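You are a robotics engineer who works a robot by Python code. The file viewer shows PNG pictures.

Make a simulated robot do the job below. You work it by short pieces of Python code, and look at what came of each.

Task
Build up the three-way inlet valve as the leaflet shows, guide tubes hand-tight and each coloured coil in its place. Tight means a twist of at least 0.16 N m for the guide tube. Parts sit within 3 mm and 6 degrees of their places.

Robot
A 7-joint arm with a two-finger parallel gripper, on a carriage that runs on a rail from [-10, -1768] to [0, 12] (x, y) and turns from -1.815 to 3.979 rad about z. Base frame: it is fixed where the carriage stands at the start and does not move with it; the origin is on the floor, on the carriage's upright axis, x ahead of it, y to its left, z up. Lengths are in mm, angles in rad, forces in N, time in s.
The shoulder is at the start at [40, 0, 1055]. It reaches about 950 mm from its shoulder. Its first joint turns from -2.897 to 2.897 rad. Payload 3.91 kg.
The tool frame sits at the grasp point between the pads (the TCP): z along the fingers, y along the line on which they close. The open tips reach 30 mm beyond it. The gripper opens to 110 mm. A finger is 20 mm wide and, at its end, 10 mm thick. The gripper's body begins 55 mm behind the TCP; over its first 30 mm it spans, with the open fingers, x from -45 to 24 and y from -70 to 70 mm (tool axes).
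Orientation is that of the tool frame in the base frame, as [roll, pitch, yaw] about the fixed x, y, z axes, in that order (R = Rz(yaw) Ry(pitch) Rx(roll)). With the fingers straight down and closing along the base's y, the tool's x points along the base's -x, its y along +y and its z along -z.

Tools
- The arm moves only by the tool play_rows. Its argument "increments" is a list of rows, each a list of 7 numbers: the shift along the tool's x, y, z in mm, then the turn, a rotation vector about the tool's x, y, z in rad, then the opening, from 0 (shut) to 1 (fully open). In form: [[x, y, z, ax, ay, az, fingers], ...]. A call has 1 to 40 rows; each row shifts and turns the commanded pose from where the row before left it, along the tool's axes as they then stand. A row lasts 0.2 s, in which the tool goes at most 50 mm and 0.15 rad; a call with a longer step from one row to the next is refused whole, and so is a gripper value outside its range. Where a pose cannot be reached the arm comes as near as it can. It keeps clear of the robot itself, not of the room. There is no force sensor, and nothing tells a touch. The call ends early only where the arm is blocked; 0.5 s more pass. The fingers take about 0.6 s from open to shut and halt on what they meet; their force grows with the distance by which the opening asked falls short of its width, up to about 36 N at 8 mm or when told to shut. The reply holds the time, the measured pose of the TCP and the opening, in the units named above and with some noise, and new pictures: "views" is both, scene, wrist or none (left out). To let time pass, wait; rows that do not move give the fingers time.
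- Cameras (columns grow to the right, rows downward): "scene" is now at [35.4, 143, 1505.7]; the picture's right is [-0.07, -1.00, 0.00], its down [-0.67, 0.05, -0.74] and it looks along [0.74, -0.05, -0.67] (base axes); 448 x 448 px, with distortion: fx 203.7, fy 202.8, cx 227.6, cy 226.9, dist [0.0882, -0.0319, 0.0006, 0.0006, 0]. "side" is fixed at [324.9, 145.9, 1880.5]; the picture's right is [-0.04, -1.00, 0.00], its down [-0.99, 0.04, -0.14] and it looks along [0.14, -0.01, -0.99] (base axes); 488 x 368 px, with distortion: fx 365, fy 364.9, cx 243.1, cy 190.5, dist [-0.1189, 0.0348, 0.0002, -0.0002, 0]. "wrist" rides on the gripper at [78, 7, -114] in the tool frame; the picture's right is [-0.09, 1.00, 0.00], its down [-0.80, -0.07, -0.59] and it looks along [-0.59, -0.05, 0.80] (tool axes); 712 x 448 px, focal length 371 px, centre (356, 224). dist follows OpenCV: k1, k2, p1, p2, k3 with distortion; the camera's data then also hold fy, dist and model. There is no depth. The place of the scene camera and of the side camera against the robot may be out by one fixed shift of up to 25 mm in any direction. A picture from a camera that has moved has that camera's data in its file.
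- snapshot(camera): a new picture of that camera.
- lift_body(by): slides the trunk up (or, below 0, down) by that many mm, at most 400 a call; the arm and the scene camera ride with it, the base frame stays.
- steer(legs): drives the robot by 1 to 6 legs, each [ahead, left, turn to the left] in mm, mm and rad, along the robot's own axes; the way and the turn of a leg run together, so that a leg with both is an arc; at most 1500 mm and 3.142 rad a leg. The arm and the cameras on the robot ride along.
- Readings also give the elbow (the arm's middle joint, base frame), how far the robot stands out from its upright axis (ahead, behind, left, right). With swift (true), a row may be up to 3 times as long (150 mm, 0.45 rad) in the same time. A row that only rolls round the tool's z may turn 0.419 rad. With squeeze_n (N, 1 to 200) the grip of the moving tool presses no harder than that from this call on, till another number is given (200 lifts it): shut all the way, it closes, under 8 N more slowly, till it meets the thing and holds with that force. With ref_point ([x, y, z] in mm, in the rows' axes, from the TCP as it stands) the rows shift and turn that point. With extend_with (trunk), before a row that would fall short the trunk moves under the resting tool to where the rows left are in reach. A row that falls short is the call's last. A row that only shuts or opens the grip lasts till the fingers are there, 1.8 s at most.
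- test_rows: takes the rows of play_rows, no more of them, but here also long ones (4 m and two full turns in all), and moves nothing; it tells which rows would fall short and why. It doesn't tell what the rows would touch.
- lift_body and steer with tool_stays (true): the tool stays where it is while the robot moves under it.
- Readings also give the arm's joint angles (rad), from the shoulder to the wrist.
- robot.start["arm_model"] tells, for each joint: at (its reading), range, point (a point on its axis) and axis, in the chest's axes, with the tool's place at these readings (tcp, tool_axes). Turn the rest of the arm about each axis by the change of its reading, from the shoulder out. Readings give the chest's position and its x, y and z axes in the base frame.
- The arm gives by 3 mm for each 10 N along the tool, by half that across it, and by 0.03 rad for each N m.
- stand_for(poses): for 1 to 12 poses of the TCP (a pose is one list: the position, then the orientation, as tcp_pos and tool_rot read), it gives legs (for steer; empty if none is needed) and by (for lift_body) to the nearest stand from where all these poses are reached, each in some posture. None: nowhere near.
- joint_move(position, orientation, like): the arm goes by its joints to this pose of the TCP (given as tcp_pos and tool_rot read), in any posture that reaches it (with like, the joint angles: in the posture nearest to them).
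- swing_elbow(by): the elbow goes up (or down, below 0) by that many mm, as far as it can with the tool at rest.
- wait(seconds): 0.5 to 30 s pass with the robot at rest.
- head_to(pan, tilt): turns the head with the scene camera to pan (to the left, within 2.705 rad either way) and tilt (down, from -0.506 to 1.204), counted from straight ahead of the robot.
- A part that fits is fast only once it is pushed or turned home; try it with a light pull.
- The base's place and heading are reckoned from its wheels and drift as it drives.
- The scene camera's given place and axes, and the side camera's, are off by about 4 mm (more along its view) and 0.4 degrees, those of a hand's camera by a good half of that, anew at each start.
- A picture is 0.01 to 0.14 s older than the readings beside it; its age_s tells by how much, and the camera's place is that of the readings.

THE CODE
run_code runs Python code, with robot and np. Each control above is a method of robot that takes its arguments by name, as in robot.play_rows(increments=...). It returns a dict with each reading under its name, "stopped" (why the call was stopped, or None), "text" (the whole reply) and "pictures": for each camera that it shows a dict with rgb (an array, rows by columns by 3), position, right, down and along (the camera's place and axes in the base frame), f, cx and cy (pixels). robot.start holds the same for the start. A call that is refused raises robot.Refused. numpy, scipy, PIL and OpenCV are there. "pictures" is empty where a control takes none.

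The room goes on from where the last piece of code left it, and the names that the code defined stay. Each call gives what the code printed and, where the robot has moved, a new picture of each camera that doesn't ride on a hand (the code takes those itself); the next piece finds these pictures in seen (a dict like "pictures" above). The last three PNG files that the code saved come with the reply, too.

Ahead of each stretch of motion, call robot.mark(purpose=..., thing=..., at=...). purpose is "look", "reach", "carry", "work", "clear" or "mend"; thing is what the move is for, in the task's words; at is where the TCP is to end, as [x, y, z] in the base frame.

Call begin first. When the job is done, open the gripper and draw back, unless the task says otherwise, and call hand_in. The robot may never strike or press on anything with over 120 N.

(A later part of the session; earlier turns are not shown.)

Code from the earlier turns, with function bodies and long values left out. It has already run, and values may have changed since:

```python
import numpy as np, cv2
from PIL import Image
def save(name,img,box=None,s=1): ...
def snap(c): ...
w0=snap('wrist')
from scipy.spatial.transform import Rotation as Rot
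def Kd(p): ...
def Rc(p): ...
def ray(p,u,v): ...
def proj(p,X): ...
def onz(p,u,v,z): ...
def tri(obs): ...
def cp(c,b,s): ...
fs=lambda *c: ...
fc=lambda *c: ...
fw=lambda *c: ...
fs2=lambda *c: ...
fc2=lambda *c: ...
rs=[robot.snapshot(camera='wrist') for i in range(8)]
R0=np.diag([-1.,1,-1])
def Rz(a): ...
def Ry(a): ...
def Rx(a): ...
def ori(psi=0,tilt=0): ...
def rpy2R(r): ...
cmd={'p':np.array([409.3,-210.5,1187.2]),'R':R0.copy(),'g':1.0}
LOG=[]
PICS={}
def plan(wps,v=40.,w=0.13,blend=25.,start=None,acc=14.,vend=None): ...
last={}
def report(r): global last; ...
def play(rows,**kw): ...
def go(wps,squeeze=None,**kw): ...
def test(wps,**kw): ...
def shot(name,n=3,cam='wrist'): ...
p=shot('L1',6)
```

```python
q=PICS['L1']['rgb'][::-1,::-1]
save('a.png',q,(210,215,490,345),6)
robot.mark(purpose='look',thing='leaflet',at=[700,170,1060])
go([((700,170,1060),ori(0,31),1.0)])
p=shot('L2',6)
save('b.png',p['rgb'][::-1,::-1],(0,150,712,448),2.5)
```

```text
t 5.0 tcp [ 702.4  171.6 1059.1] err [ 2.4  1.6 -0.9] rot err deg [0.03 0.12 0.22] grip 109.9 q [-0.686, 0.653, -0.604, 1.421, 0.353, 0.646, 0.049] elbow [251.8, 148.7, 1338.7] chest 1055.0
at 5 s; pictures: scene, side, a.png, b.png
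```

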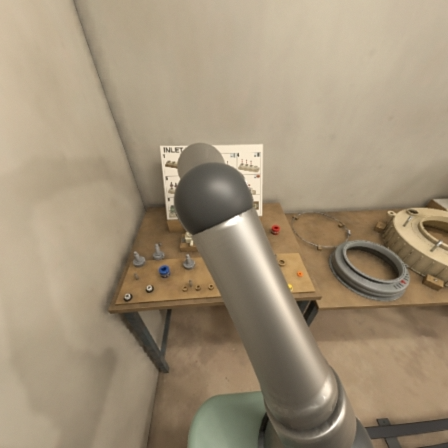

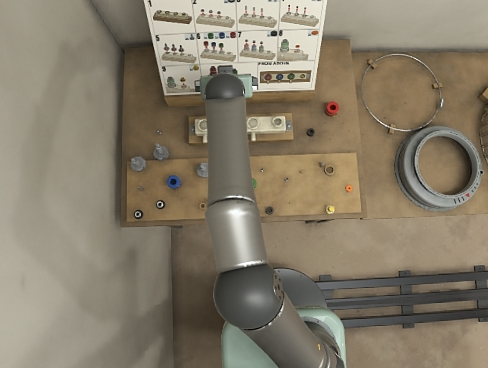

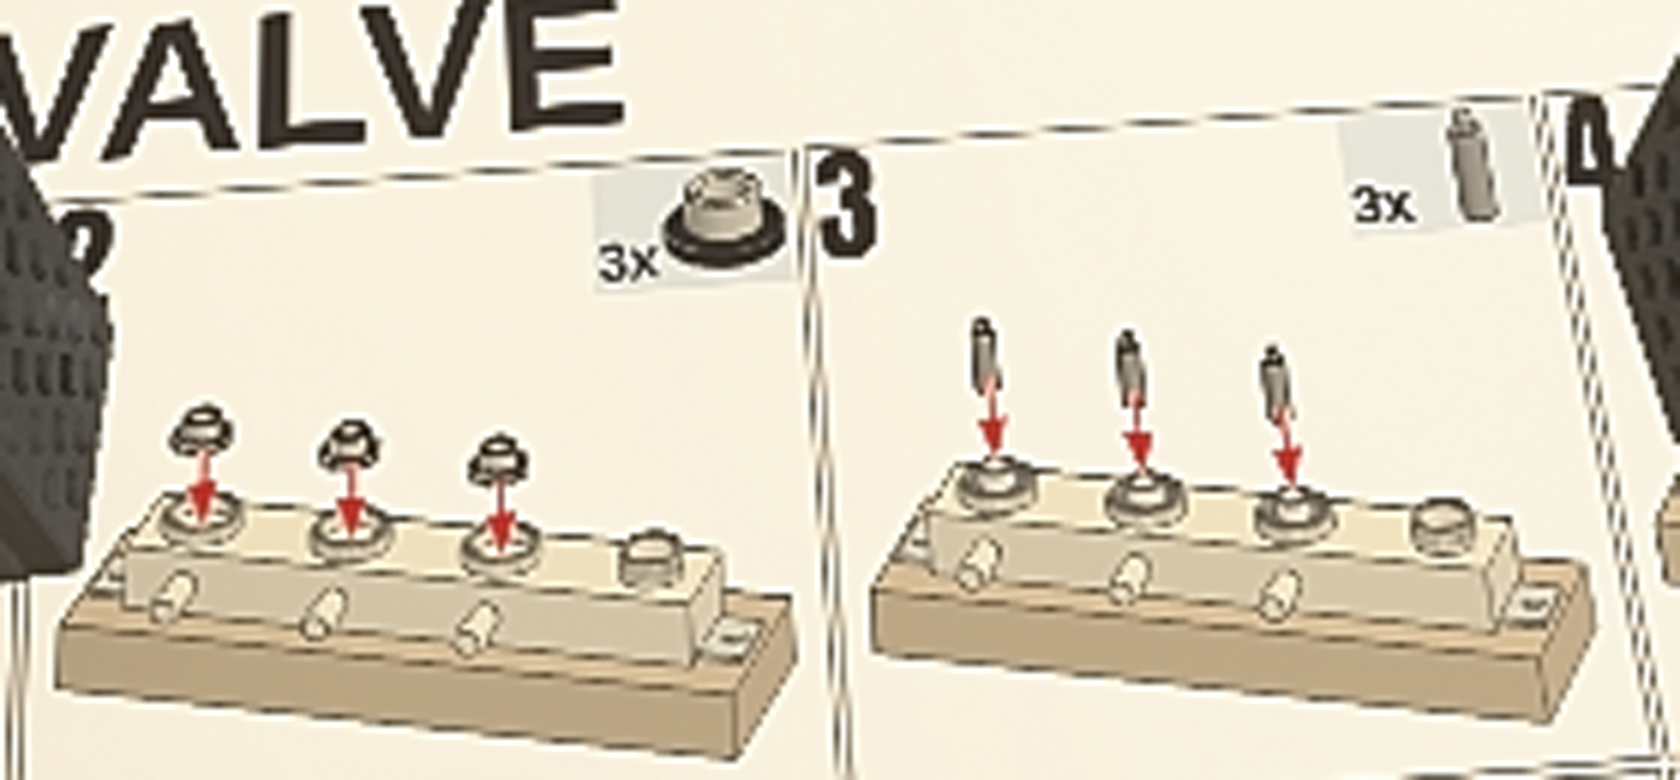

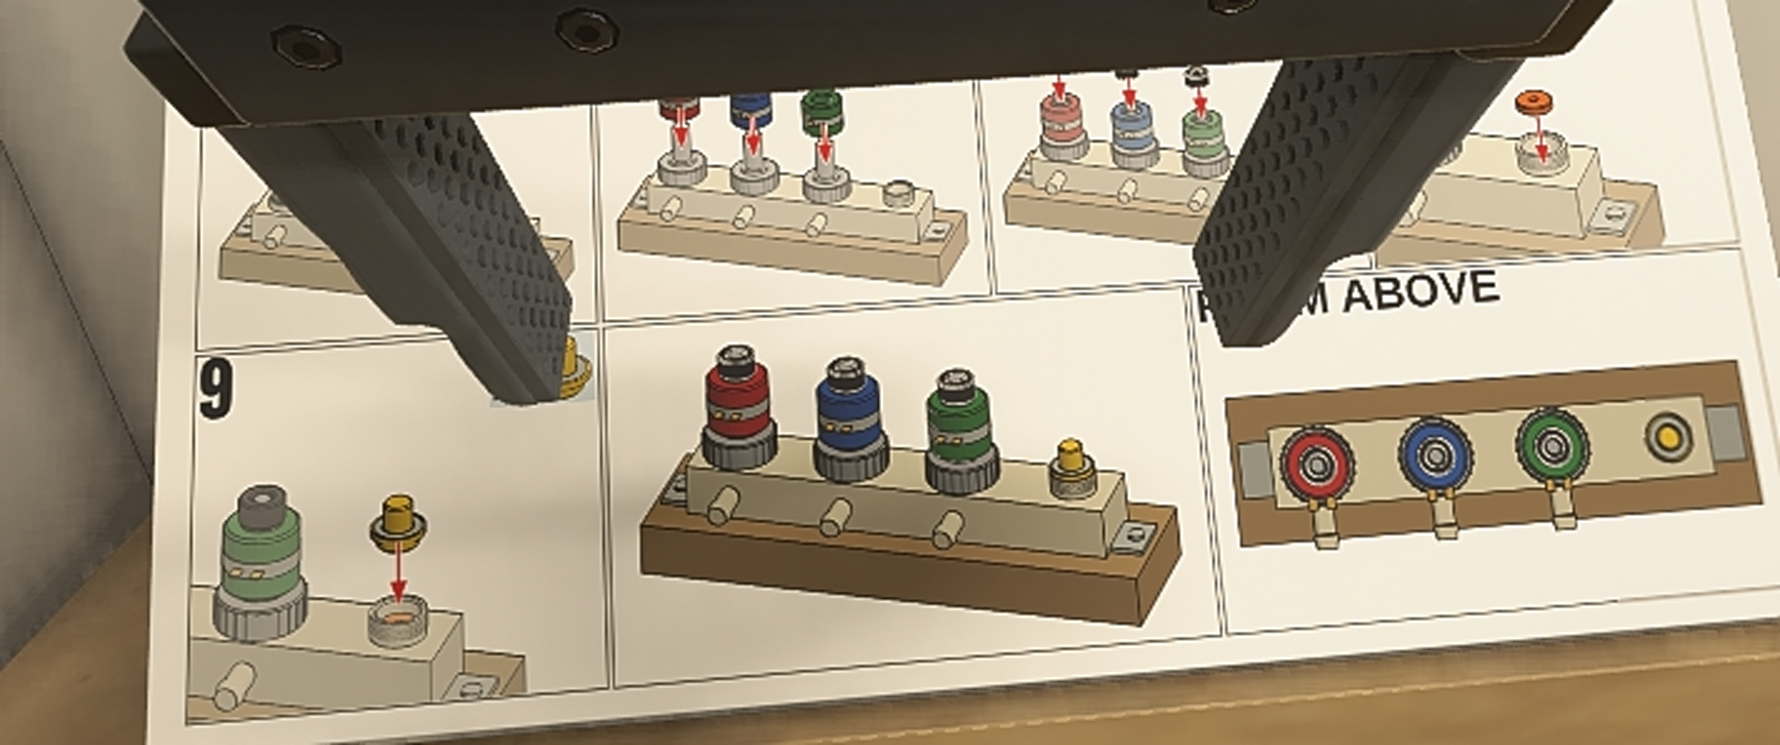

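```python
q=PICS['L2']['rgb'][::-1,::-1]
save('a.png',q,(240,255,712,410),4)
robot.mark(purpose='reach',thing='diaphragm',at=[675,195,1005])
go([((675,195,1005),ori(0,0),1.0)])
p=shot('V1',6)
save('b.png',p['rgb'][::-1,::-1],(0,150,712,448),2.5)
for k,p in PICS.items():
    r=p['read'];R=rpy2R(r['tool_rot'])
    print(k,R.T@(p['position']-np.array(r['tcp_pos'])),np.degrees(Rot.from_matrix(R.T@Rc(p)).as_rotvec()),'|cmd',p['cmd'][1].T@(p['position']-p['cmd'][0]),np.degrees(Rot.from_matrix(p['cmd'][1].T@Rc(p)).as_rotvec()))
```

```text
t 6.6 tcp [ 674.5  195.2 1002.7] err [-0.5  0.2 -2.3] rot err deg [-0.03 -0.    0.15] grip 109.9 q [-0.529, 0.894, -0.49, 1.016, 0.387, 1.316, 0.101] elbow [325.2, 147.7, 1264.2] chest 1055.0  
w0 [  77.5     4.76 -113.81] [-27.81 -30.01  91.51] |cmd [  78.1    5.4 -113.9] [-27.69 -30.13  91.49]
L1 [  78.1     5.26 -113.83] [-27.68 -30.18  91.48] |cmd [  77.59    6.6  -112.83] [-27.41 -30.07  91.74]
L2 [  77.61    6.31 -112.94] [-27.51 -30.13  91.48] |cmd [  75.8     7.4  -111.11] [-27.56 -29.87  91.37]
V1 [  76.69    5.23 -116.3 ] [-27.4  -30.16  91.57] |cmd [  77.2    5.3 -114. ] [-27.41 -30.14  91.42]
at 7 s; pictures: scene, side, a.png, b.png
```

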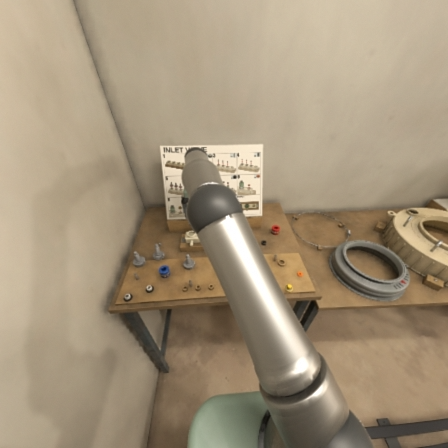

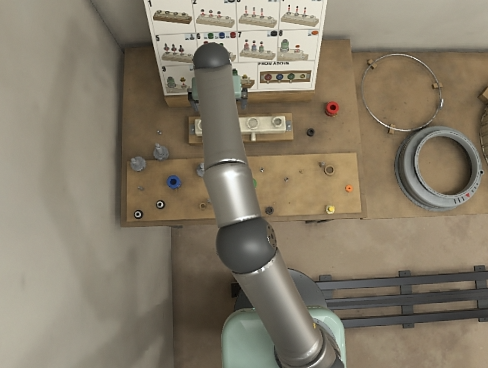

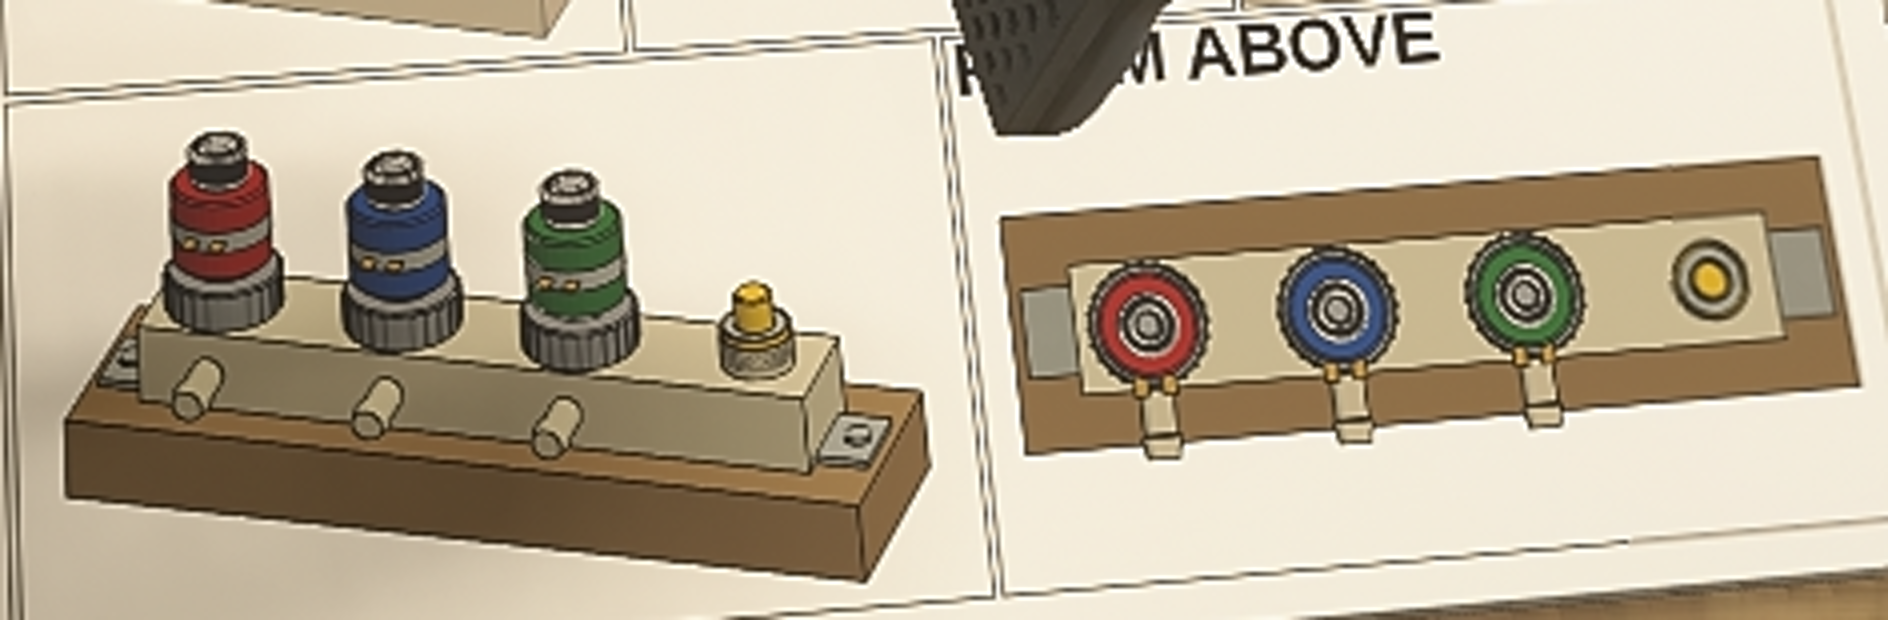

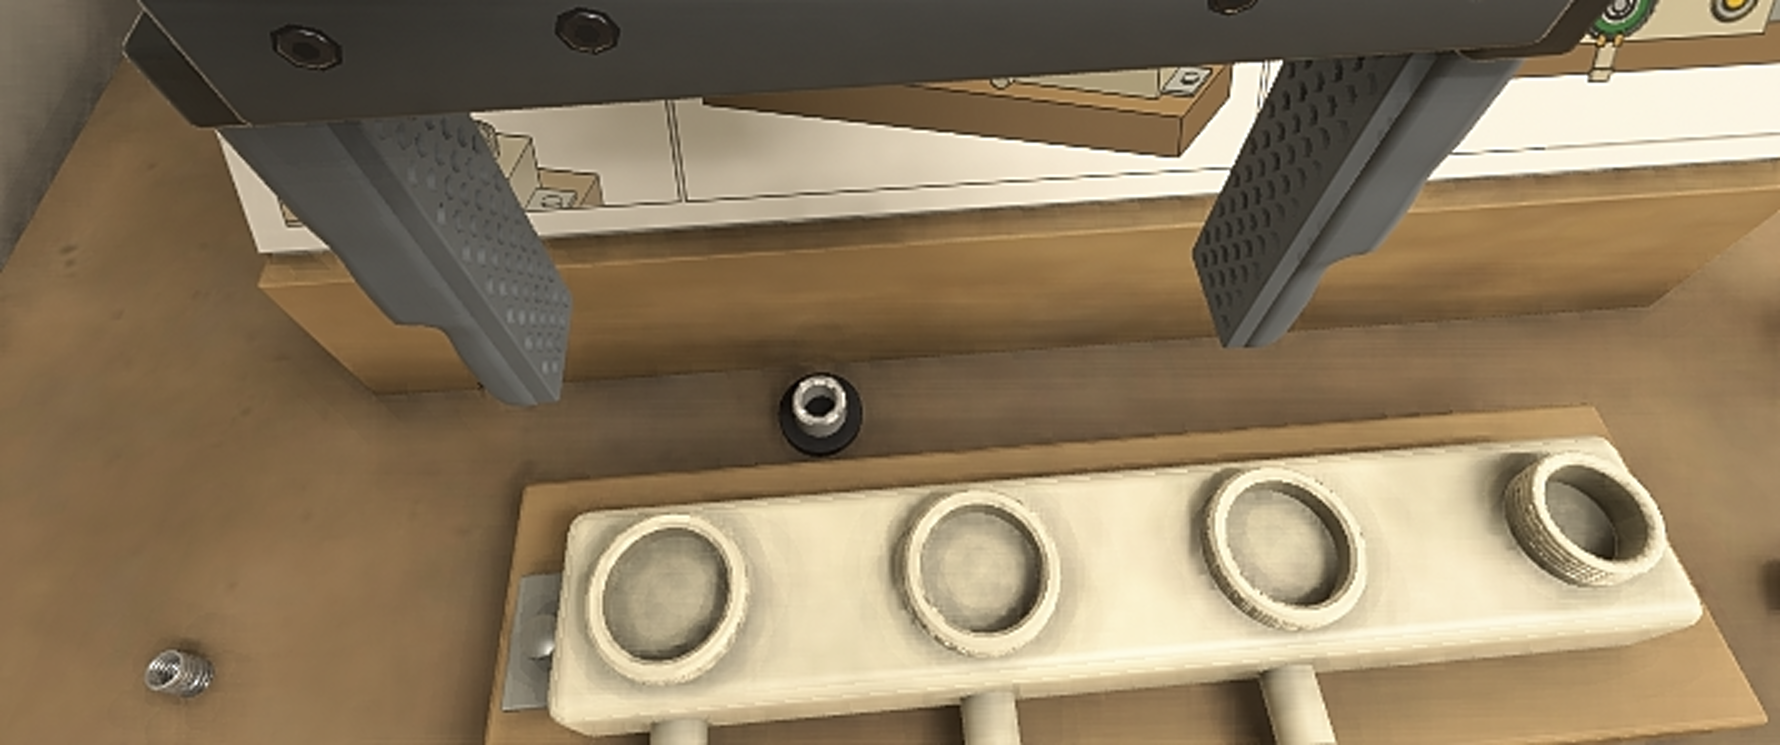

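```python
CT=np.array([77.6,5.3,-114.]); CR=Rot.from_rotvec(np.radians([-27.6,-30.15,91.5])).as_matrix()
def toolcam(CT_=None,CR_=None):
    c=CT if CT_ is None else CT_; R=CR if CR_ is None else CR_
    return {'position':c,'right':R[:,0],'down':R[:,1],'along':R[:,2],'f':370.6,'cx':356.,'cy':224.}
def view(name,p,box,s,pts=(),curves=(),gain=1.,grid=0,flip=False):
    x0,y0,x1,y1=[int(round(b)) for b in box]; H,W=p['rgb'].shape[:2]; x0=max(x0,0);y0=max(y0,0);x1=min(x1,W);y1=min(y1,H)
    im=np.clip(p['rgb'][y0:y1,x0:x1]*gain,0,255).astype(np.uint8)
    im=cv2.resize(im,None,fx=s,fy=s,interpolation=cv2.INTER_CUBIC)
    f=lambda uv:((np.array(uv,float)-[x0,y0]+.5)*s-.5)
    for c in curves:
        cv2.polylines(im,[np.round(f(c)*16).astype(np.int32)],False,(0,255,255),1,cv2.LINE_AA,4)
    for q in pts:
        a=f(q); cv2.drawMarker(im,(int(round(a[0])),int(round(a[1]))),(255,0,255),cv2.MARKER_CROSS,9,1)
    if grid:
        for u in range(-(-x0//grid)*grid,x1,grid):
            a=int(f((u,0))[0]); cv2.line(im,(a,0),(a,8),(255,255,0),1); cv2.putText(im,str(u),(a-12,20),0,.4,(255,255,0),1)
        for v in range(-(-y0//grid)*grid,y1,grid):
            a=int(f((0,v))[1]); cv2.line(im,(0,a),(8,a),(255,255,0),1); cv2.putText(im,str(v),(10,a+4),0,.4,(255,255,0),1)
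    if flip: im=im[::-1,::-1]
    if name: Image.fromarray(im).save(name)
    return im
tc=toolcam()
V1=PICS['V1']
cv_=[]
for sy in(-1,1):
    cv_.append(proj(tc,[[10,55*sy,-30],[10,55*sy,30],[-10,55*sy,30],[-10,55*sy,-30]]))
    cv_.append(proj(tc,[[10,55*sy,30],[10,65*sy,30]]))
print(cv_)
a=view(None,V1,(170,130,260,230),8,curves=cv_,gain=1.5,grid=10); b=view(None,V1,(460,120,550,220),8,curves=cv_,gain=1.5,grid=10)
Image.fromarray(np.hstack([a,b])).save('a.png')
view('b.png',V1,(0,0,400,200),4,grid=20)
view('c.png',V1,(330,0,712,220),4,grid=20)
```

```text
[array([[174.9 , 252.39],
       [229.87, 160.63],
       [242.43, 199.78],
       [197.72, 298.08]]), array([[229.87, 160.63],
       [207.14, 162.48]]), array([[551.8 , 226.46],
       [490.15, 139.42],
       [484.48, 181.46],
       [537.54, 277.04]]), array([[490.15, 139.42],
       [514.79, 137.41]])]
at 7 s; pictures: a.png, b.png, c.png
```

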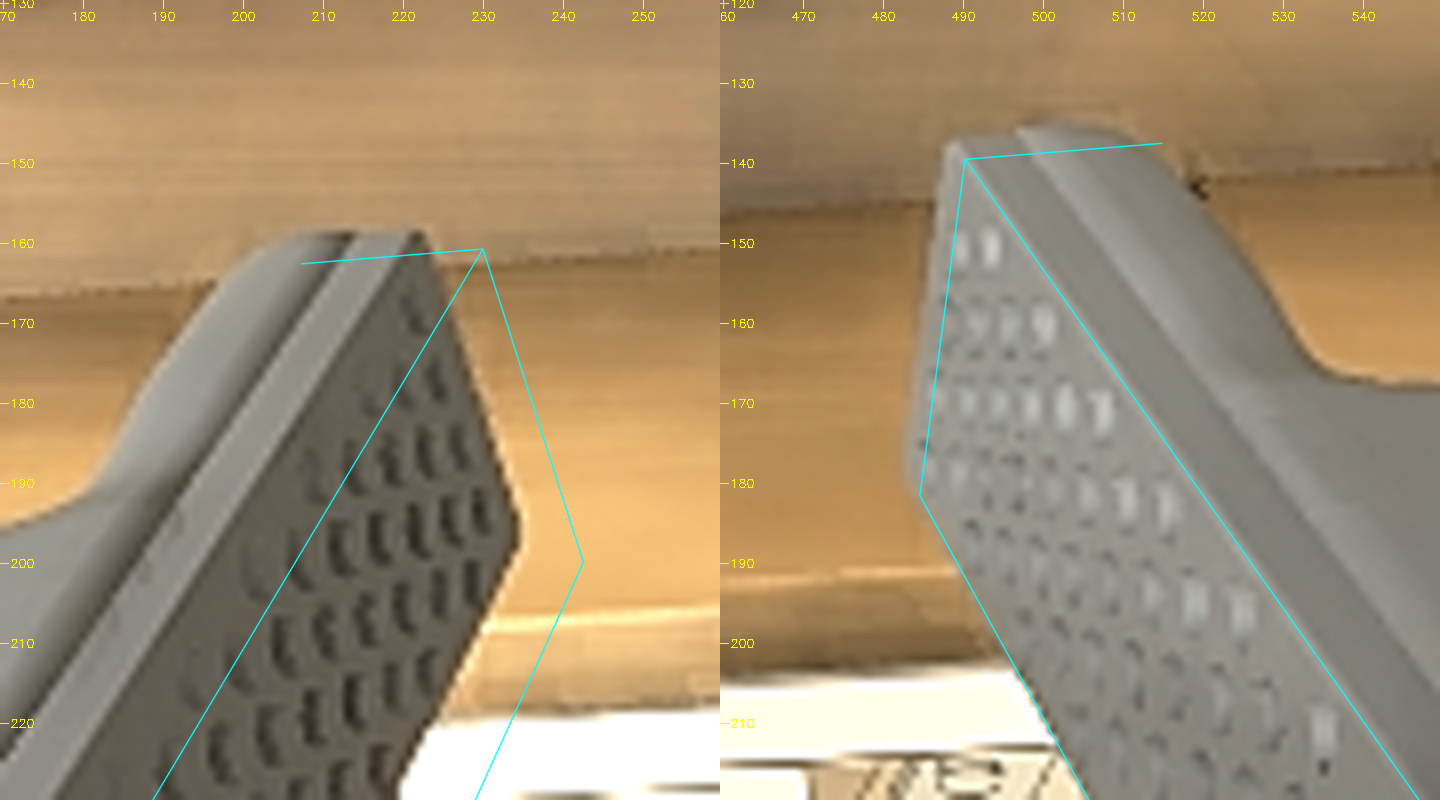

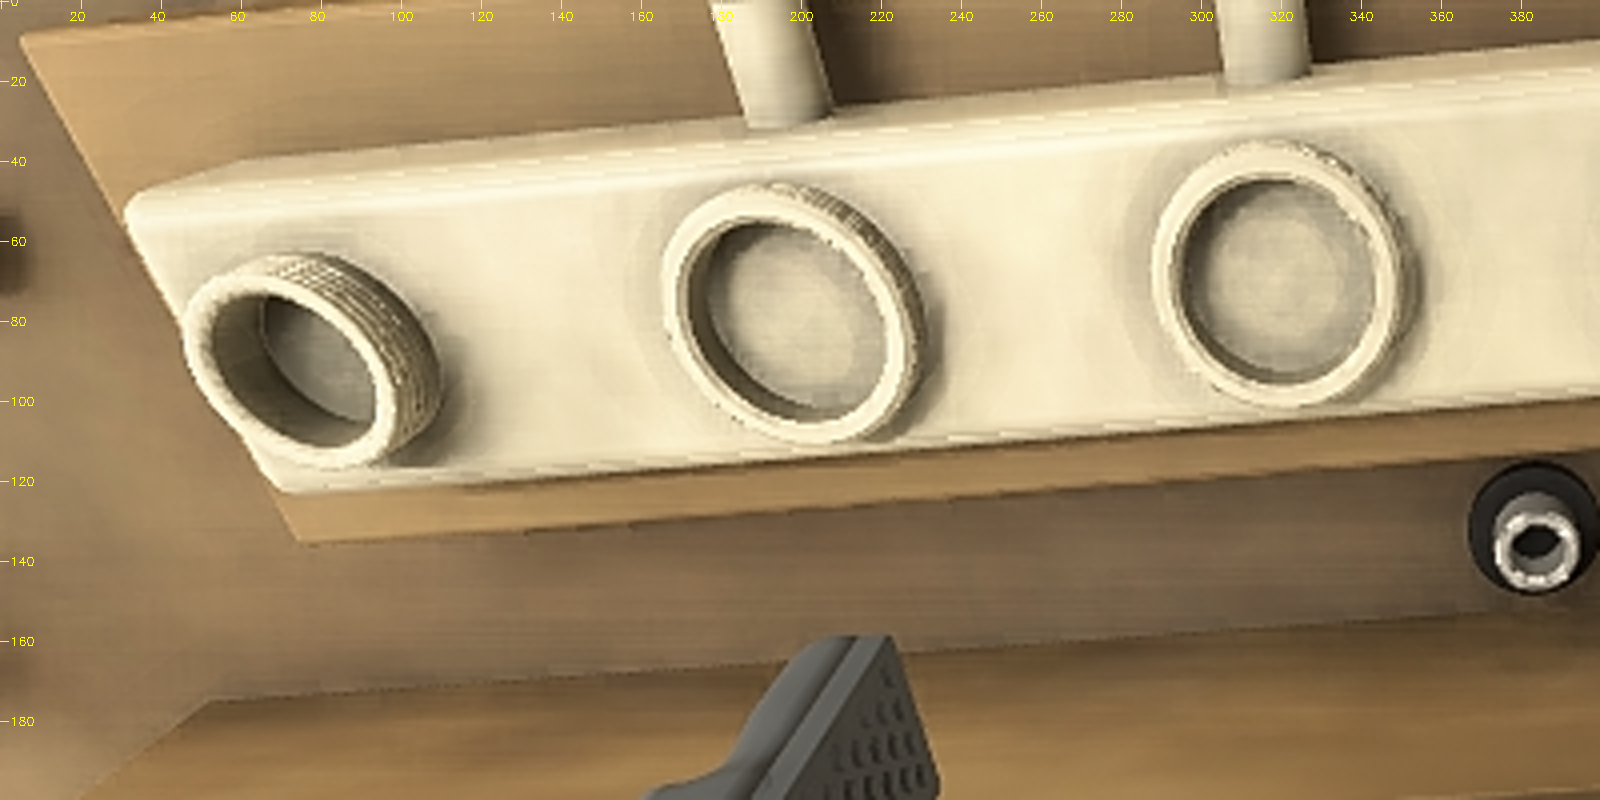

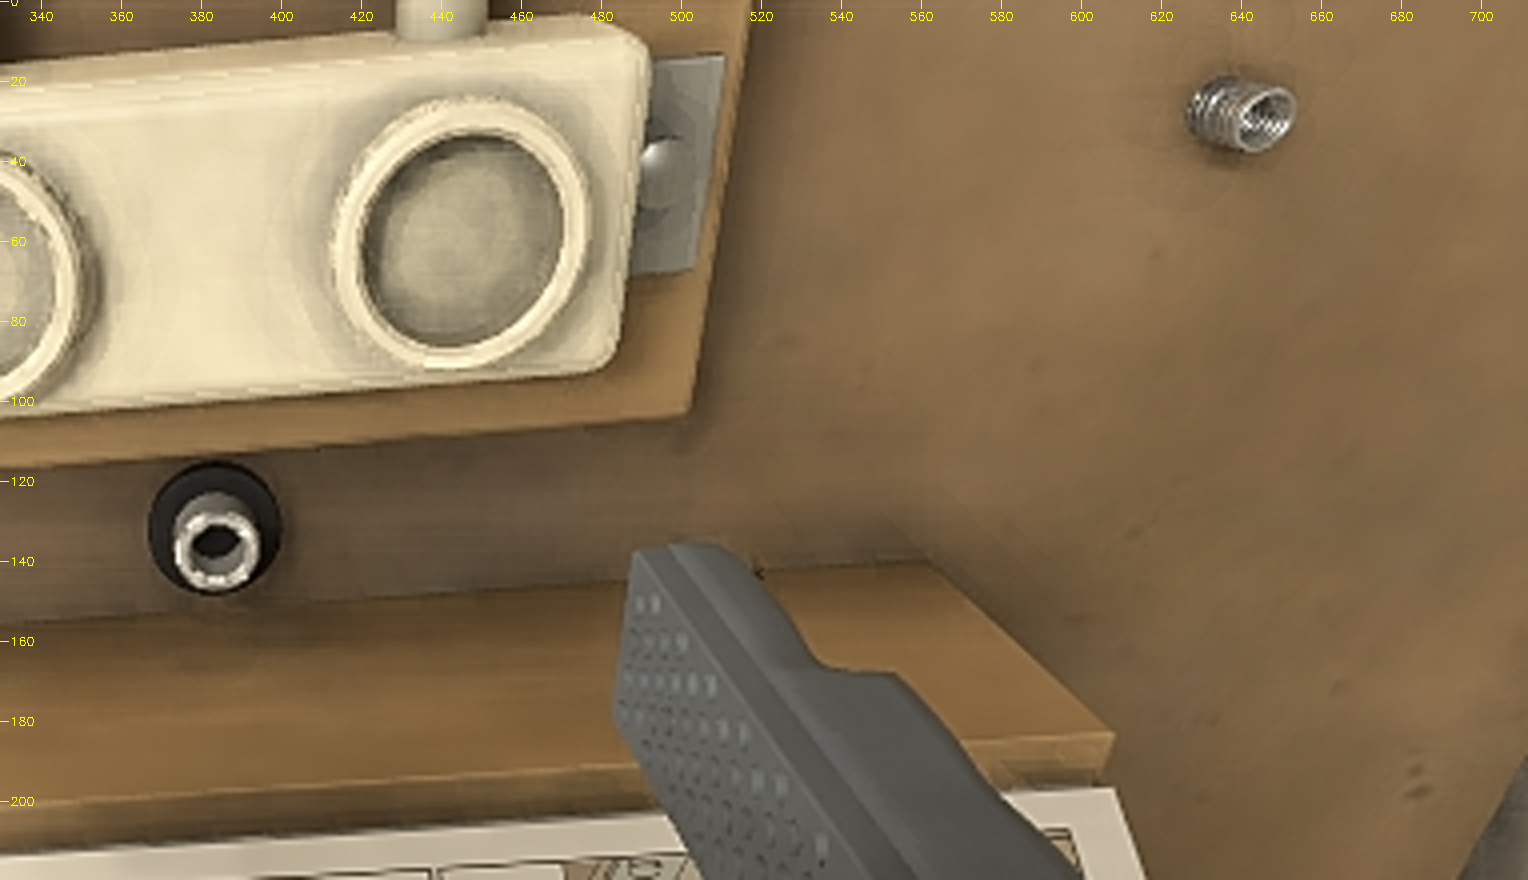

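```python
from scipy.optimize import least_squares
fobs=[([10,-55,30],(222.4,158.2)),([-10,-55,30],(235.0,196.8)),([10,55,30],(488.2,137.0)),([-10,55,30],(482.7,179.3))]
def res(x):
    tc=toolcam(CT+x[:3],CR@Rot.from_rotvec(np.radians(x[3:])).as_matrix())
    return np.r_[np.concatenate([(proj(tc,X)-uv)/0.5 for X,uv in fobs]),x[:3]/2.5,x[3:]/0.25]
s=least_squares(res,np.zeros(6)); print(s.x,CT+s.x[:3],s.fun[:8]*.5)
HE=s.x.copy()
def cor(p,he=None):
    """picture with corrected camera pose; adds tool pose"""
    he=HE if he is None else he
    R=Rc(p); Rt=R@CR.T; pt=np.array(p['position'])-Rt@CT
    R2=R@Rot.from_rotvec(np.radians(he[3:])).as_matrix()
    q=dict(p); q['position']=np.array(p['position'])+Rt@he[:3]; q['right'],q['down'],q['along']=R2.T; q['tool']=(pt,Rt)
    return q
view('a.png',w0,(520,160,712,270),8,grid=10)
view('b.png',PICS['L2'],(0,0,712,120),2.5,grid=20)
```

```text
[-2.33  1.67  2.54 -0.11  0.08 -0.16] [  75.27    6.97 -111.46] [-0.16 -0.68  0.5   0.87  0.01 -0.43 -0.3   0.34]
at 7 s; pictures: a.png, b.png
```

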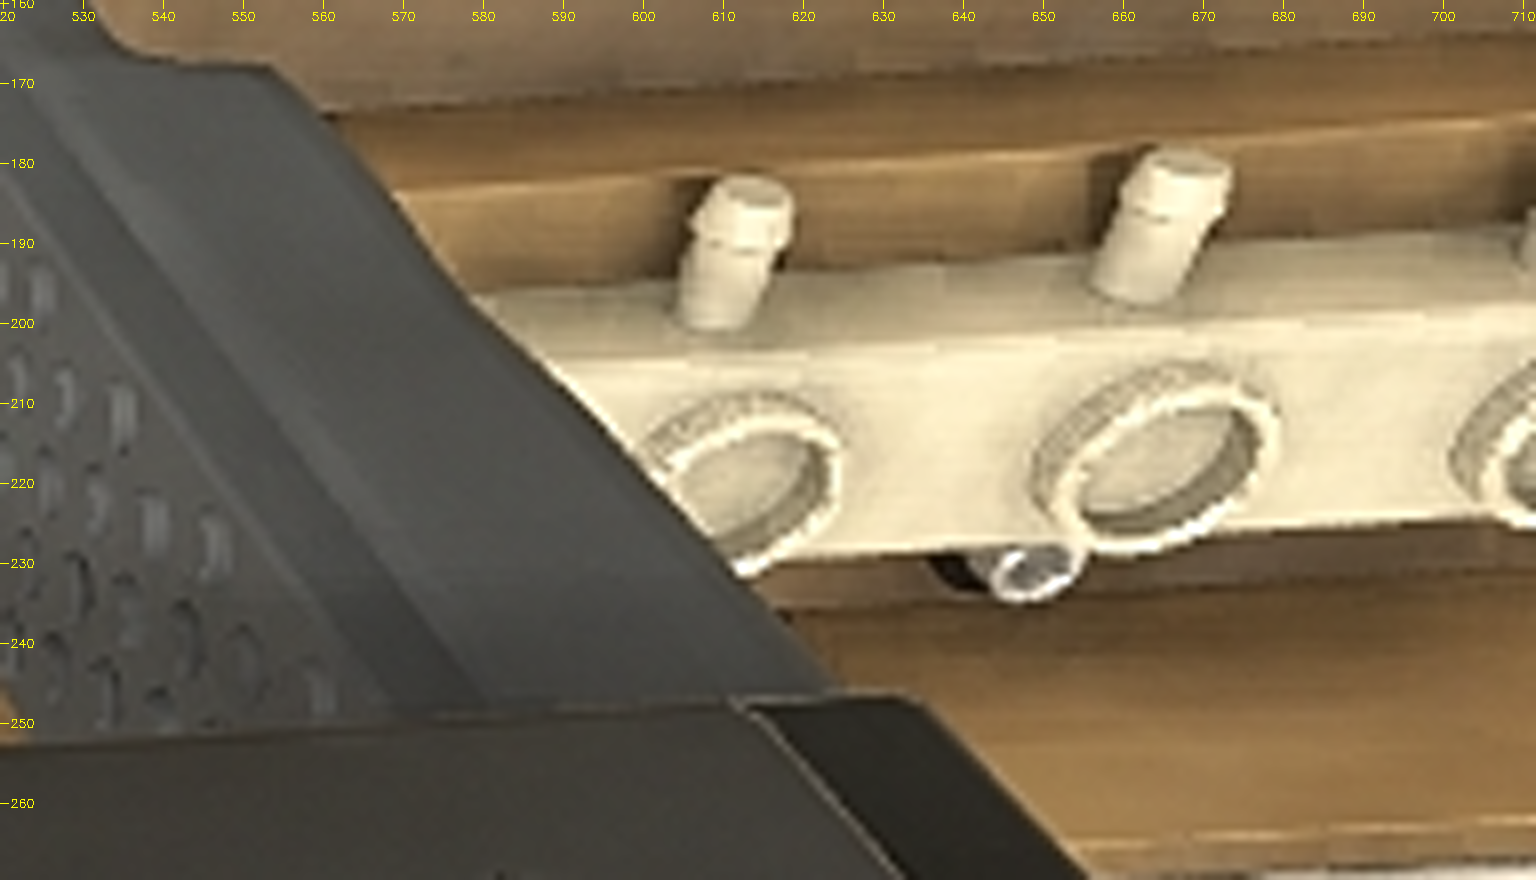

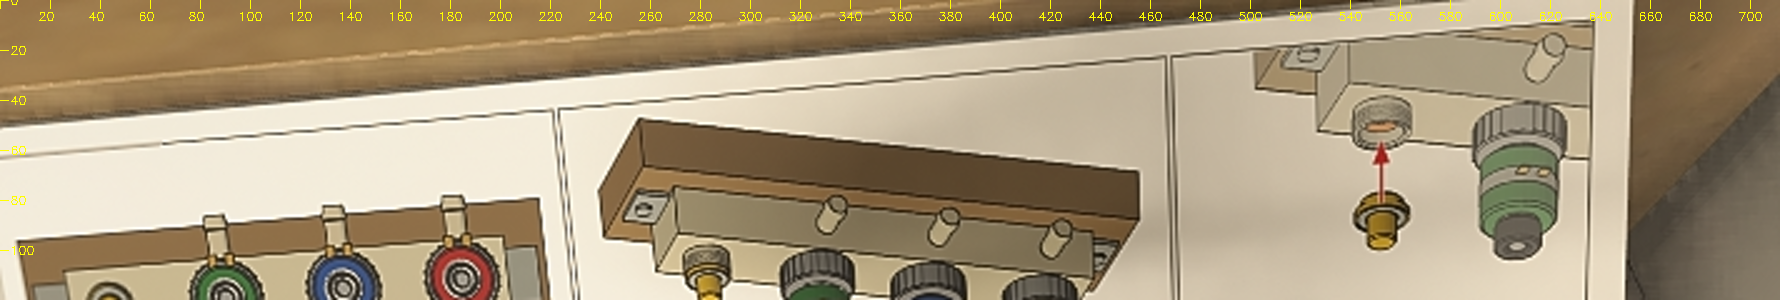

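```python
W0=cor(w0);V=cor(V1);L2=cor(PICS['L2'])
print('seat2',*tri([(W0,665.5,218.0),(V,319.3,69.5)]))
print('dia3',*tri([(W0,649.3,230.7),(V,383.8,137.2)]))
# leaflet line corner (between panel 9 and the finished picture)
print('leaf',*tri([(L2,467.5,22.6),(V,711-(683/2.5-.3),447-150-(201/2.5-.3))]))
s2=tri([(W0,665.5,218.0),(V,319.3,69.5)])[0]
for uv in [(444,58),(319.3,69.5),(196.5,80.5)]: print(onz(V,*uv,s2[2]))
for z in (850,853,856):
    print(z,'stand foot',onz(V,562,140,z),onz(V,52,175,z), 'spring',onz(V,633,28,z))
    print(' W0 stand foot',onz(W0,700,232,z),onz(W0,620,236,z), 'base foot',onz(W0,700,164.3,z),onz(W0,570,173.3,z))
def onx(p,u,v,x):
    o,r=ray(p,u,v); return o+r*(x-o[0])/r[0]
for x in (735,738,741): print(onx(V,608,183.3,x),onx(V,330,200,x),onx(W0,700,262.3,x),onx(L2,300,13,x))
for z in (875,880,885): print(z,onz(V,502,103,z),onz(V,74.5,135.5,z),onz(V,4.5,8.5,z),onz(W0,700,175,z))
for z in (910,915): print(z,onz(V,400,97,z),onz(V,400,18,z),onz(W0,690,225.5,z),onz(W0,690,199,z))
```

```text
seat2 [650.45 177.05 904.29] [0.1, 0.1]
dia3 [715.06 212.6  852.14] [0.1, 0.1]
leaf [737.09 240.64 929.26] [0.4, 0.4]
[650.25 244.29 904.29]
[650.5  177.02 904.29]
[650.59 108.35 904.29]
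850 stand foot [729.61 348.27 850.  ] [726.47 -58.68 850.  ] spring [655.03 374.84 850.  ]
 W0 stand foot [725.99 293.11 850.  ] [723.64 173.43 850.  ] base foot [605.4  239.07 850.  ] [604.59  67.97 850.  ]
853 stand foot [728.16 346.62 853.  ] [725.05 -55.75 853.  ] spring [654.41 372.9  853.  ]
 W0 stand foot [723.37 289.79 853.  ] [721.03 170.91 853.  ] base foot [603.58 236.11 853.  ] [602.78  66.16 853.  ]
856 stand foot [726.7  344.98 856.  ] [723.62 -52.81 856.  ] spring [653.79 370.95 856.  ]
 W0 stand foot [720.74 286.47 856.  ] [718.42 168.39 856.  ] base foot [601.76 233.15 856.  ] [600.96  64.34 856.  ]
[735.   353.98 906.98] [735.   172.19 903.82] [735.   257.61 905.31] [735.   143.43 911.79]
[738.   357.37 902.32] [738.   171.53 899.09] [738.   261.05 902.37] [738.   142.74 907.83]
[741.   360.75 897.66] [741.   170.86 894.36] [741.   264.5  899.43] [741.   142.04 903.86]
875 [687.94 289.34 875.  ] [686.35  -1.06 875.  ] [609.92   0.01 875.  ] [606.37 221.63 875.  ]
880 [686.12 287.53 880.  ] [684.57   3.15 880.  ] [609.72   4.19 880.  ] [603.15 216.62 880.  ]
885 [684.31 285.73 885.  ] [682.78   7.35 885.  ] [609.52   8.37 885.  ] [599.93 211.6  885.  ]
910 [667.18 220.08 910.  ] [628.61 220.61 910.  ] [661.11 208.57 910.  ] [618.14 189.95 910.  ]
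915 [665.55 219.64 915.  ] [627.92 220.15 915.  ] [656.9  203.27 915.  ] [614.48 184.89 915.  ]
at 7 s; pictures: none, as the robot has not moved
```

```python
from scipy.ndimage import map_coordinates, gaussian_filter
def circ(c,r,a0=0,a1=360,n=72,R=None):
    a=np.radians(np.linspace(a0,a1,n)); X=np.c_[r*np.cos(a),r*np.sin(a),0*a]
    return (X if R is None else X@R.T)+np.array(c,float)
def gray(p,ch=None):
    return p['rgb'].mean(2) if ch is None else p['rgb']@np.array(ch,float)
def edges(p,c,r,pol,arcs=((0,360),),win=2.5,ch=None,n=60,R=None,thr=3):
    """pol=+1: brighter outward"""
    g=gaussian_filter(gray(p,ch),0.5); out=[]
    for a0,a1 in arcs:
        m=max(int(n*(a1-a0)/360),4)
        U=proj(p,circ(c,r,a0,a1,m,R)); T=proj(p,circ(c,r,a0+1,a1+1,m,R))-proj(p,circ(c,r,a0-1,a1-1,m,R)); C=proj(p,c)
        for u,t in zip(U,T):
            nn=np.array([t[1],-t[0]]);nn/=np.linalg.norm(nn)
            if nn@(u-C)<0: nn=-nn
            s=np.arange(-win-.5,win+.51,.1); P=u+s[:,None]*nn
            if P.min()<1 or P[:,0].max()>g.shape[1]-2 or P[:,1].max()>g.shape[0]-2: continue
            v=map_coordinates(g,[P[:,1],P[:,0]],order=1); d=(v[10:]-v[:-10])*pol if pol else abs(v[10:]-v[:-10]); ss=s[5:-5]
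            k=np.argmax(d)
            if d[k]<thr or k==0 or k==len(d)-1: continue
            m_=(d>d[k]*.7)&(abs(ss-ss[k])<1.0); wgt=(d-d[k]*.7)*m_
            out.append(u+nn*(ss*wgt).sum()/wgt.sum())
    return np.array(out)
def rays(p,U):
    K,d=Kd(p); x=cv2.undistortPoints(np.array(U,float).reshape(-1,1,2),K,d)[:,0]
    return np.c_[x,np.ones(len(x))]@Rc(p).T
def cres(p,U,c,r):
    D=rays(p,U);o=np.array(p['position']);t=(c[2]-o[2])/D[:,2];X=o+D*t[:,None]
    return (np.linalg.norm(X[:,:2]-c[:2],axis=1)-r)*p['f']/t
def fitc(ps,c,r,pol,free='xyr',arcs=((0,360),),it=3,win=2.5,ch=None,pr=True):
    if isinstance(ps,dict): ps=[ps]
    x=np.r_[np.array(c,float),r]; idx=['xyzr'.index(k) for k in free]
    for i in range(it):
        E=[edges(p,x[:3],x[3],pol,arcs[j] if isinstance(arcs,list) else arcs,win if i==0 else min(win,1.8),ch) for j,p in enumerate(ps)]
        def f(v):
            y=x.copy();y[idx]=v
            return np.concatenate([cres(p,U,y[:3],y[3]) for p,U in zip(ps,E) if len(U)])
        s=least_squares(f,x[idx],loss='soft_l1',f_scale=.3); x[idx]=s.x
    if pr: print('  fit',x,'n',[len(e) for e in E],'rms px %.2f'%np.sqrt(np.mean(s.fun**2)))
    return x
def ov(name,p,cs,s=8,m=12,gain=1.,flip=False,pts=()):
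    C=[proj(p,circ(c[:3],c[3])) for c in cs]; A=np.vstack(C)
    return view(name,p,(*(A.min(0)-m),*(A.max(0)+m)),s,curves=C,gain=gain,flip=flip,grid=0 if flip else 10,pts=pts)
def tile(name,ims):
    h=max(i.shape[0] for i in ims); Image.fromarray(np.hstack([np.pad(i,((0,h-i.shape[0]),(0,4),(0,0))) for i in ims])).save(name)
f2=fitc([V,W0],[650.5,177,904.3],13.5,+1,'xyzr')
f1=fitc(V,[650.3,244.3,f2[2]],13.5,+1); f3=fitc(V,[650.6,108.4,f2[2]],13.5,+1)
f4=fitc(V,onz(V,73,93,910),11,+1)
dh=fitc([V],[715.06,212.6,852.1],7.5,-1,arcs=((-100,100),))
df=fitc([V],[715.06,212.6,843],12.5,+1,arcs=((-110,110),))
tile('a.png',[ov(None,V,[f1],6),ov(None,V,[f3],6),ov(None,V,[f4],6)])
tile('b.png',[ov(None,V,[dh,df],14),ov(None,W0,[f2,dh,df],10)])
```

```text
fit [651.03 176.78 904.87  13.46] n [56, 60] rms px 0.42
  fit [651.47 244.7  904.87  13.5 ] n [60] rms px 0.44
  fit [650.71 108.53 904.87  13.45] n [60] rms px 0.30
  fit [649.92  40.92 910.    10.49] n [60] rms px 0.23
  fit [715.19 212.52 852.1    7.88] n [33] rms px 0.31
  fit [715.54 212.62 843.    13.04] n [36] rms px 0.23
at 7 s; pictures: a.png, b.png
```

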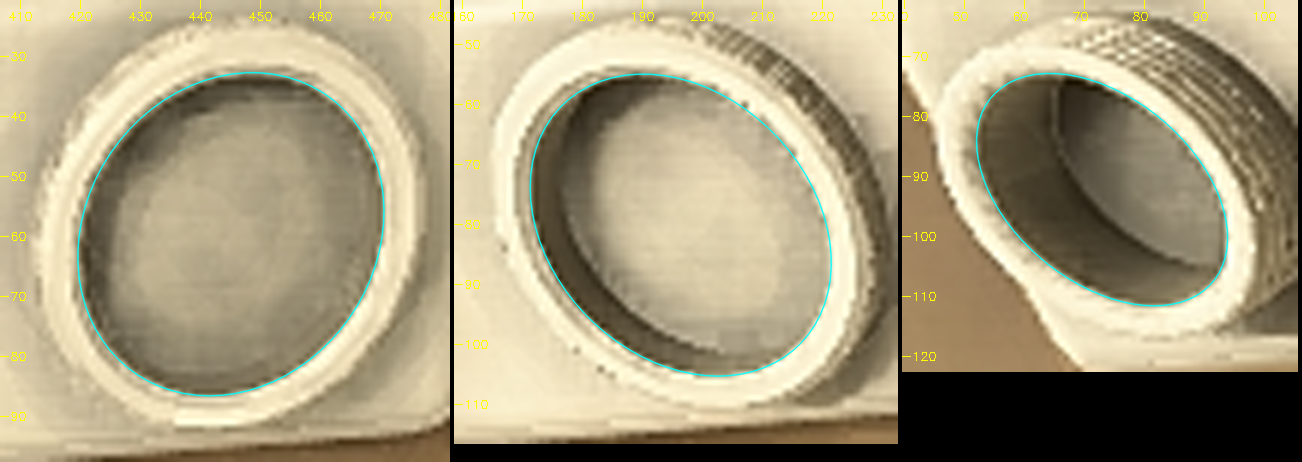

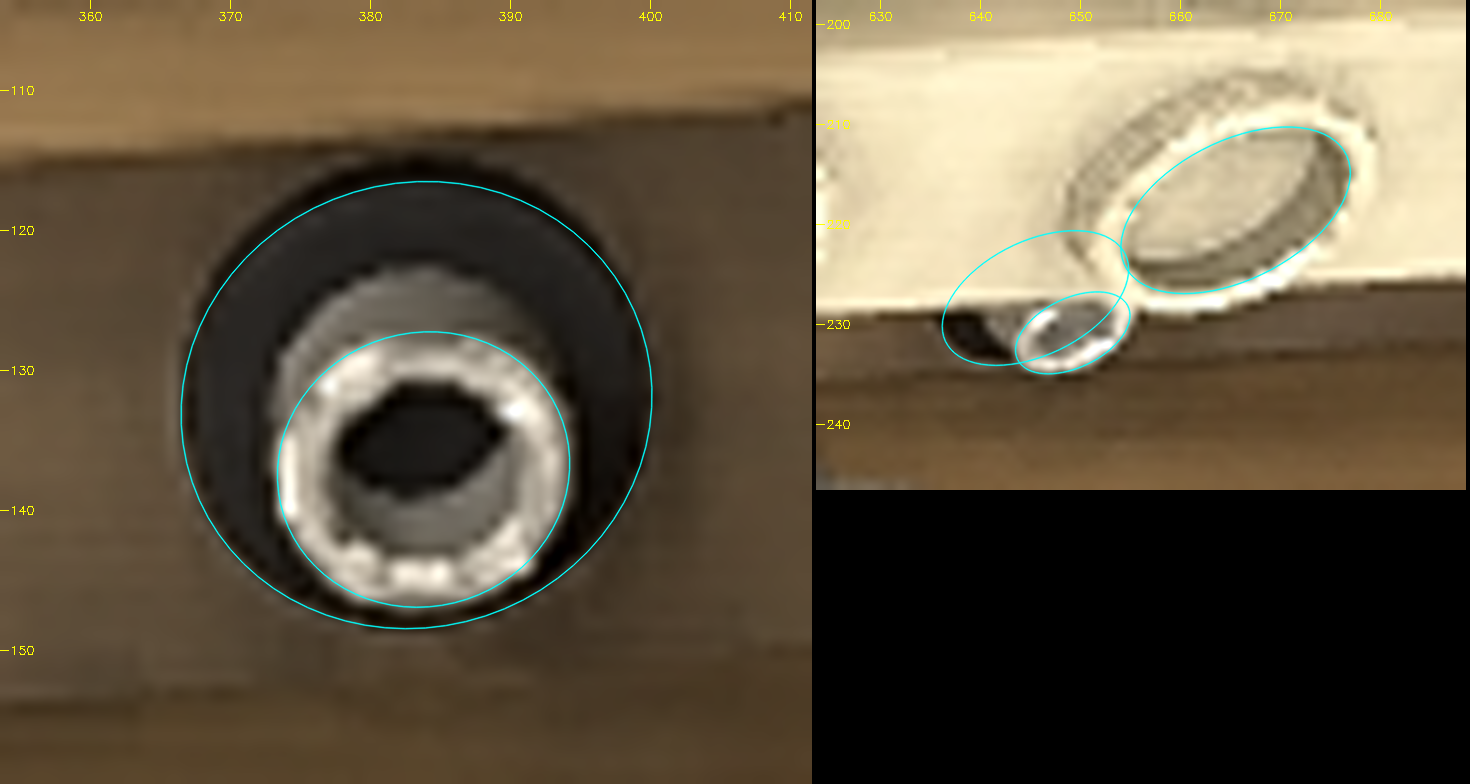

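```python
fl3=fitc(V,[f3[0],f3[1],898],13.3,-1,'z',arcs=((-110,-10),))
fl2=fitc(W0,[f2[0],f2[1],898],13.3,-1,'z',arcs=((0,110),))
fl4=fitc(V,[f4[0],f4[1],898],10.4,-1,'z',arcs=((-110,-20),))
tb=fitc(V,[715.4,212.6,840],12.9,+1,'z',arcs=((125,150),(210,235)))
hb=fitc(V,[715.3,212.55,843],7.85,-1,'z',arcs=((120,240),))
print(onz(V,562,140,840),onz(V,52,175,840),onz(W0,700,232,840),onz(W0,620,236,840))
tile('a.png',[ov(None,V,[fl3],6),ov(None,V,[fl4],6),ov(None,V,[tb,hb],10)])
def tipTCP(tip,R): return np.array(tip,float)-30*R[:,2]
Rg=ori(0,18)
print(tipTCP([715.3,212.5,847],Rg))
test([(tipTCP([712,212.5,890],Rg),Rg,0.3),(tipTCP([715.3,212.5,847],Rg),Rg,0.3)])
```

```text
fit [650.71 108.53 898.45  13.3 ] n [16] rms px 0.36
  fit [651.03 176.78 898.07  13.3 ] n [18] rms px 0.17
  fit [649.92  40.92 899.28  10.4 ] n [15] rms px 0.26
  fit [715.4  212.6  839.31  12.9 ] n [8] rms px 0.11
  fit [715.3  212.55 842.96   7.85] n [18] rms px 0.13
[734.47 353.76 840.  ] [731.21 -68.46 840.  ] [734.74 304.18 840.  ] [732.33 181.83 840.  ]
[706.03 212.5  875.53]
6 every row is in reach
at 7 s; pictures: scene, side, a.png
```

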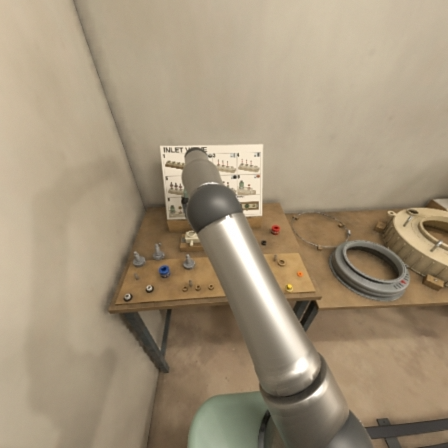

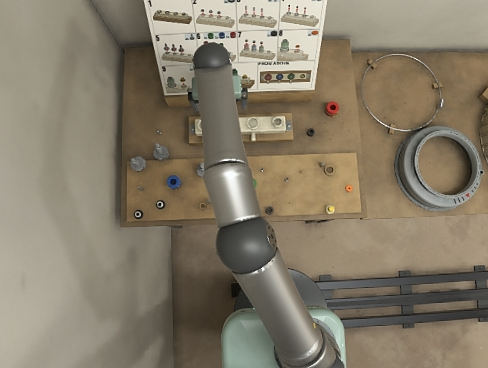

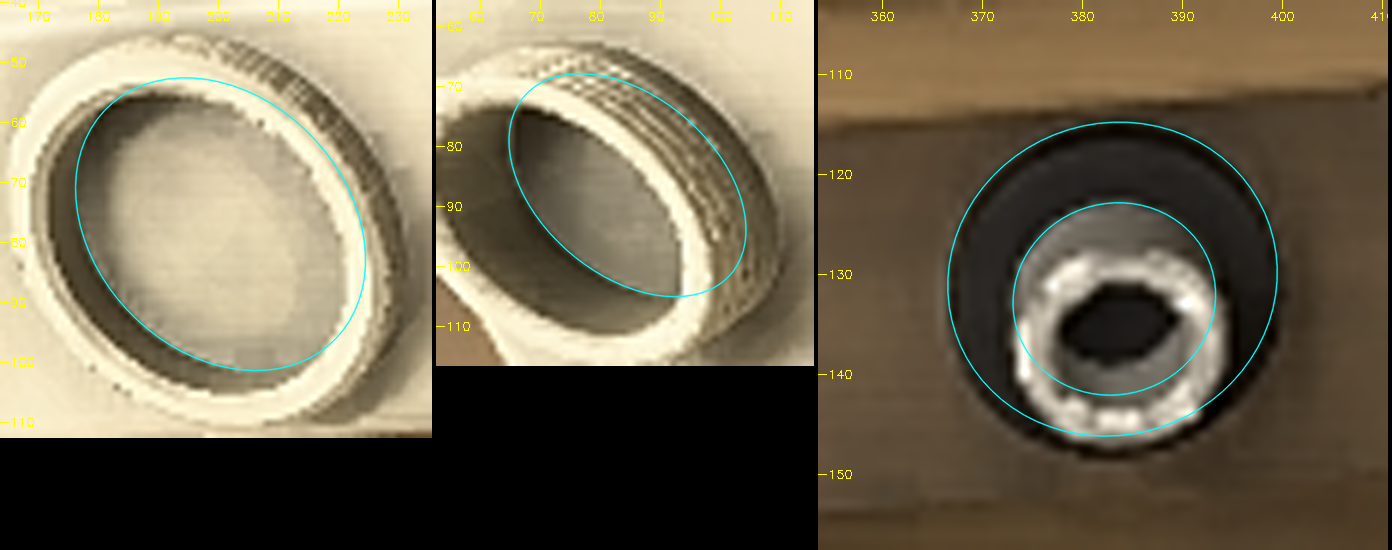

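```python
def toolpose(p=None):
    p=p or cor(snap('wrist')); pt,Rt=p['tool']; return pt,Rt
def status(p):
    pt,Rt=p['tool']
    print('tool(cam)',pt,'tip',pt+30*Rt[:,2],'err',pt-cmd['p'],'roterr',np.degrees(Rot.from_matrix(Rt@cmd['R'].T).as_rotvec()))
def look(name,n=4):
    p=cor(shot(name,n)); status(p); return p
t=tipTCP([710,212.5,885],Rg)
robot.mark(purpose='reach',thing='diaphragm',at=list(tipTCP([715.3,212.5,847],Rg)))
go([(t,Rg,0.3)],v=30)
p=look('D3h')
view('a.png',p,(200,0,520,260),4,curves=[proj(p,circ(c[:3],c[3])) for c in (dh,df,f1,f2)],flip=True)
```

```text
t 8.1 tcp [701.8 212.7 915.3] err [1.07 0.2  1.77] rot err deg [0.03 0.12 0.1 ] grip 33.5 q [-0.62, 0.915, -0.487, 1.288, 0.408, 0.735, 0.094] elbow [311.2, 170.3, 1258.6] chest 1055.0  
tool(cam) [701.14 214.24 915.37] tip [710.31 214.23 886.81] err [0.41 1.74 1.84] roterr [-0.09  0.21  0.19]
at 8 s; pictures: scene, side, a.png
```

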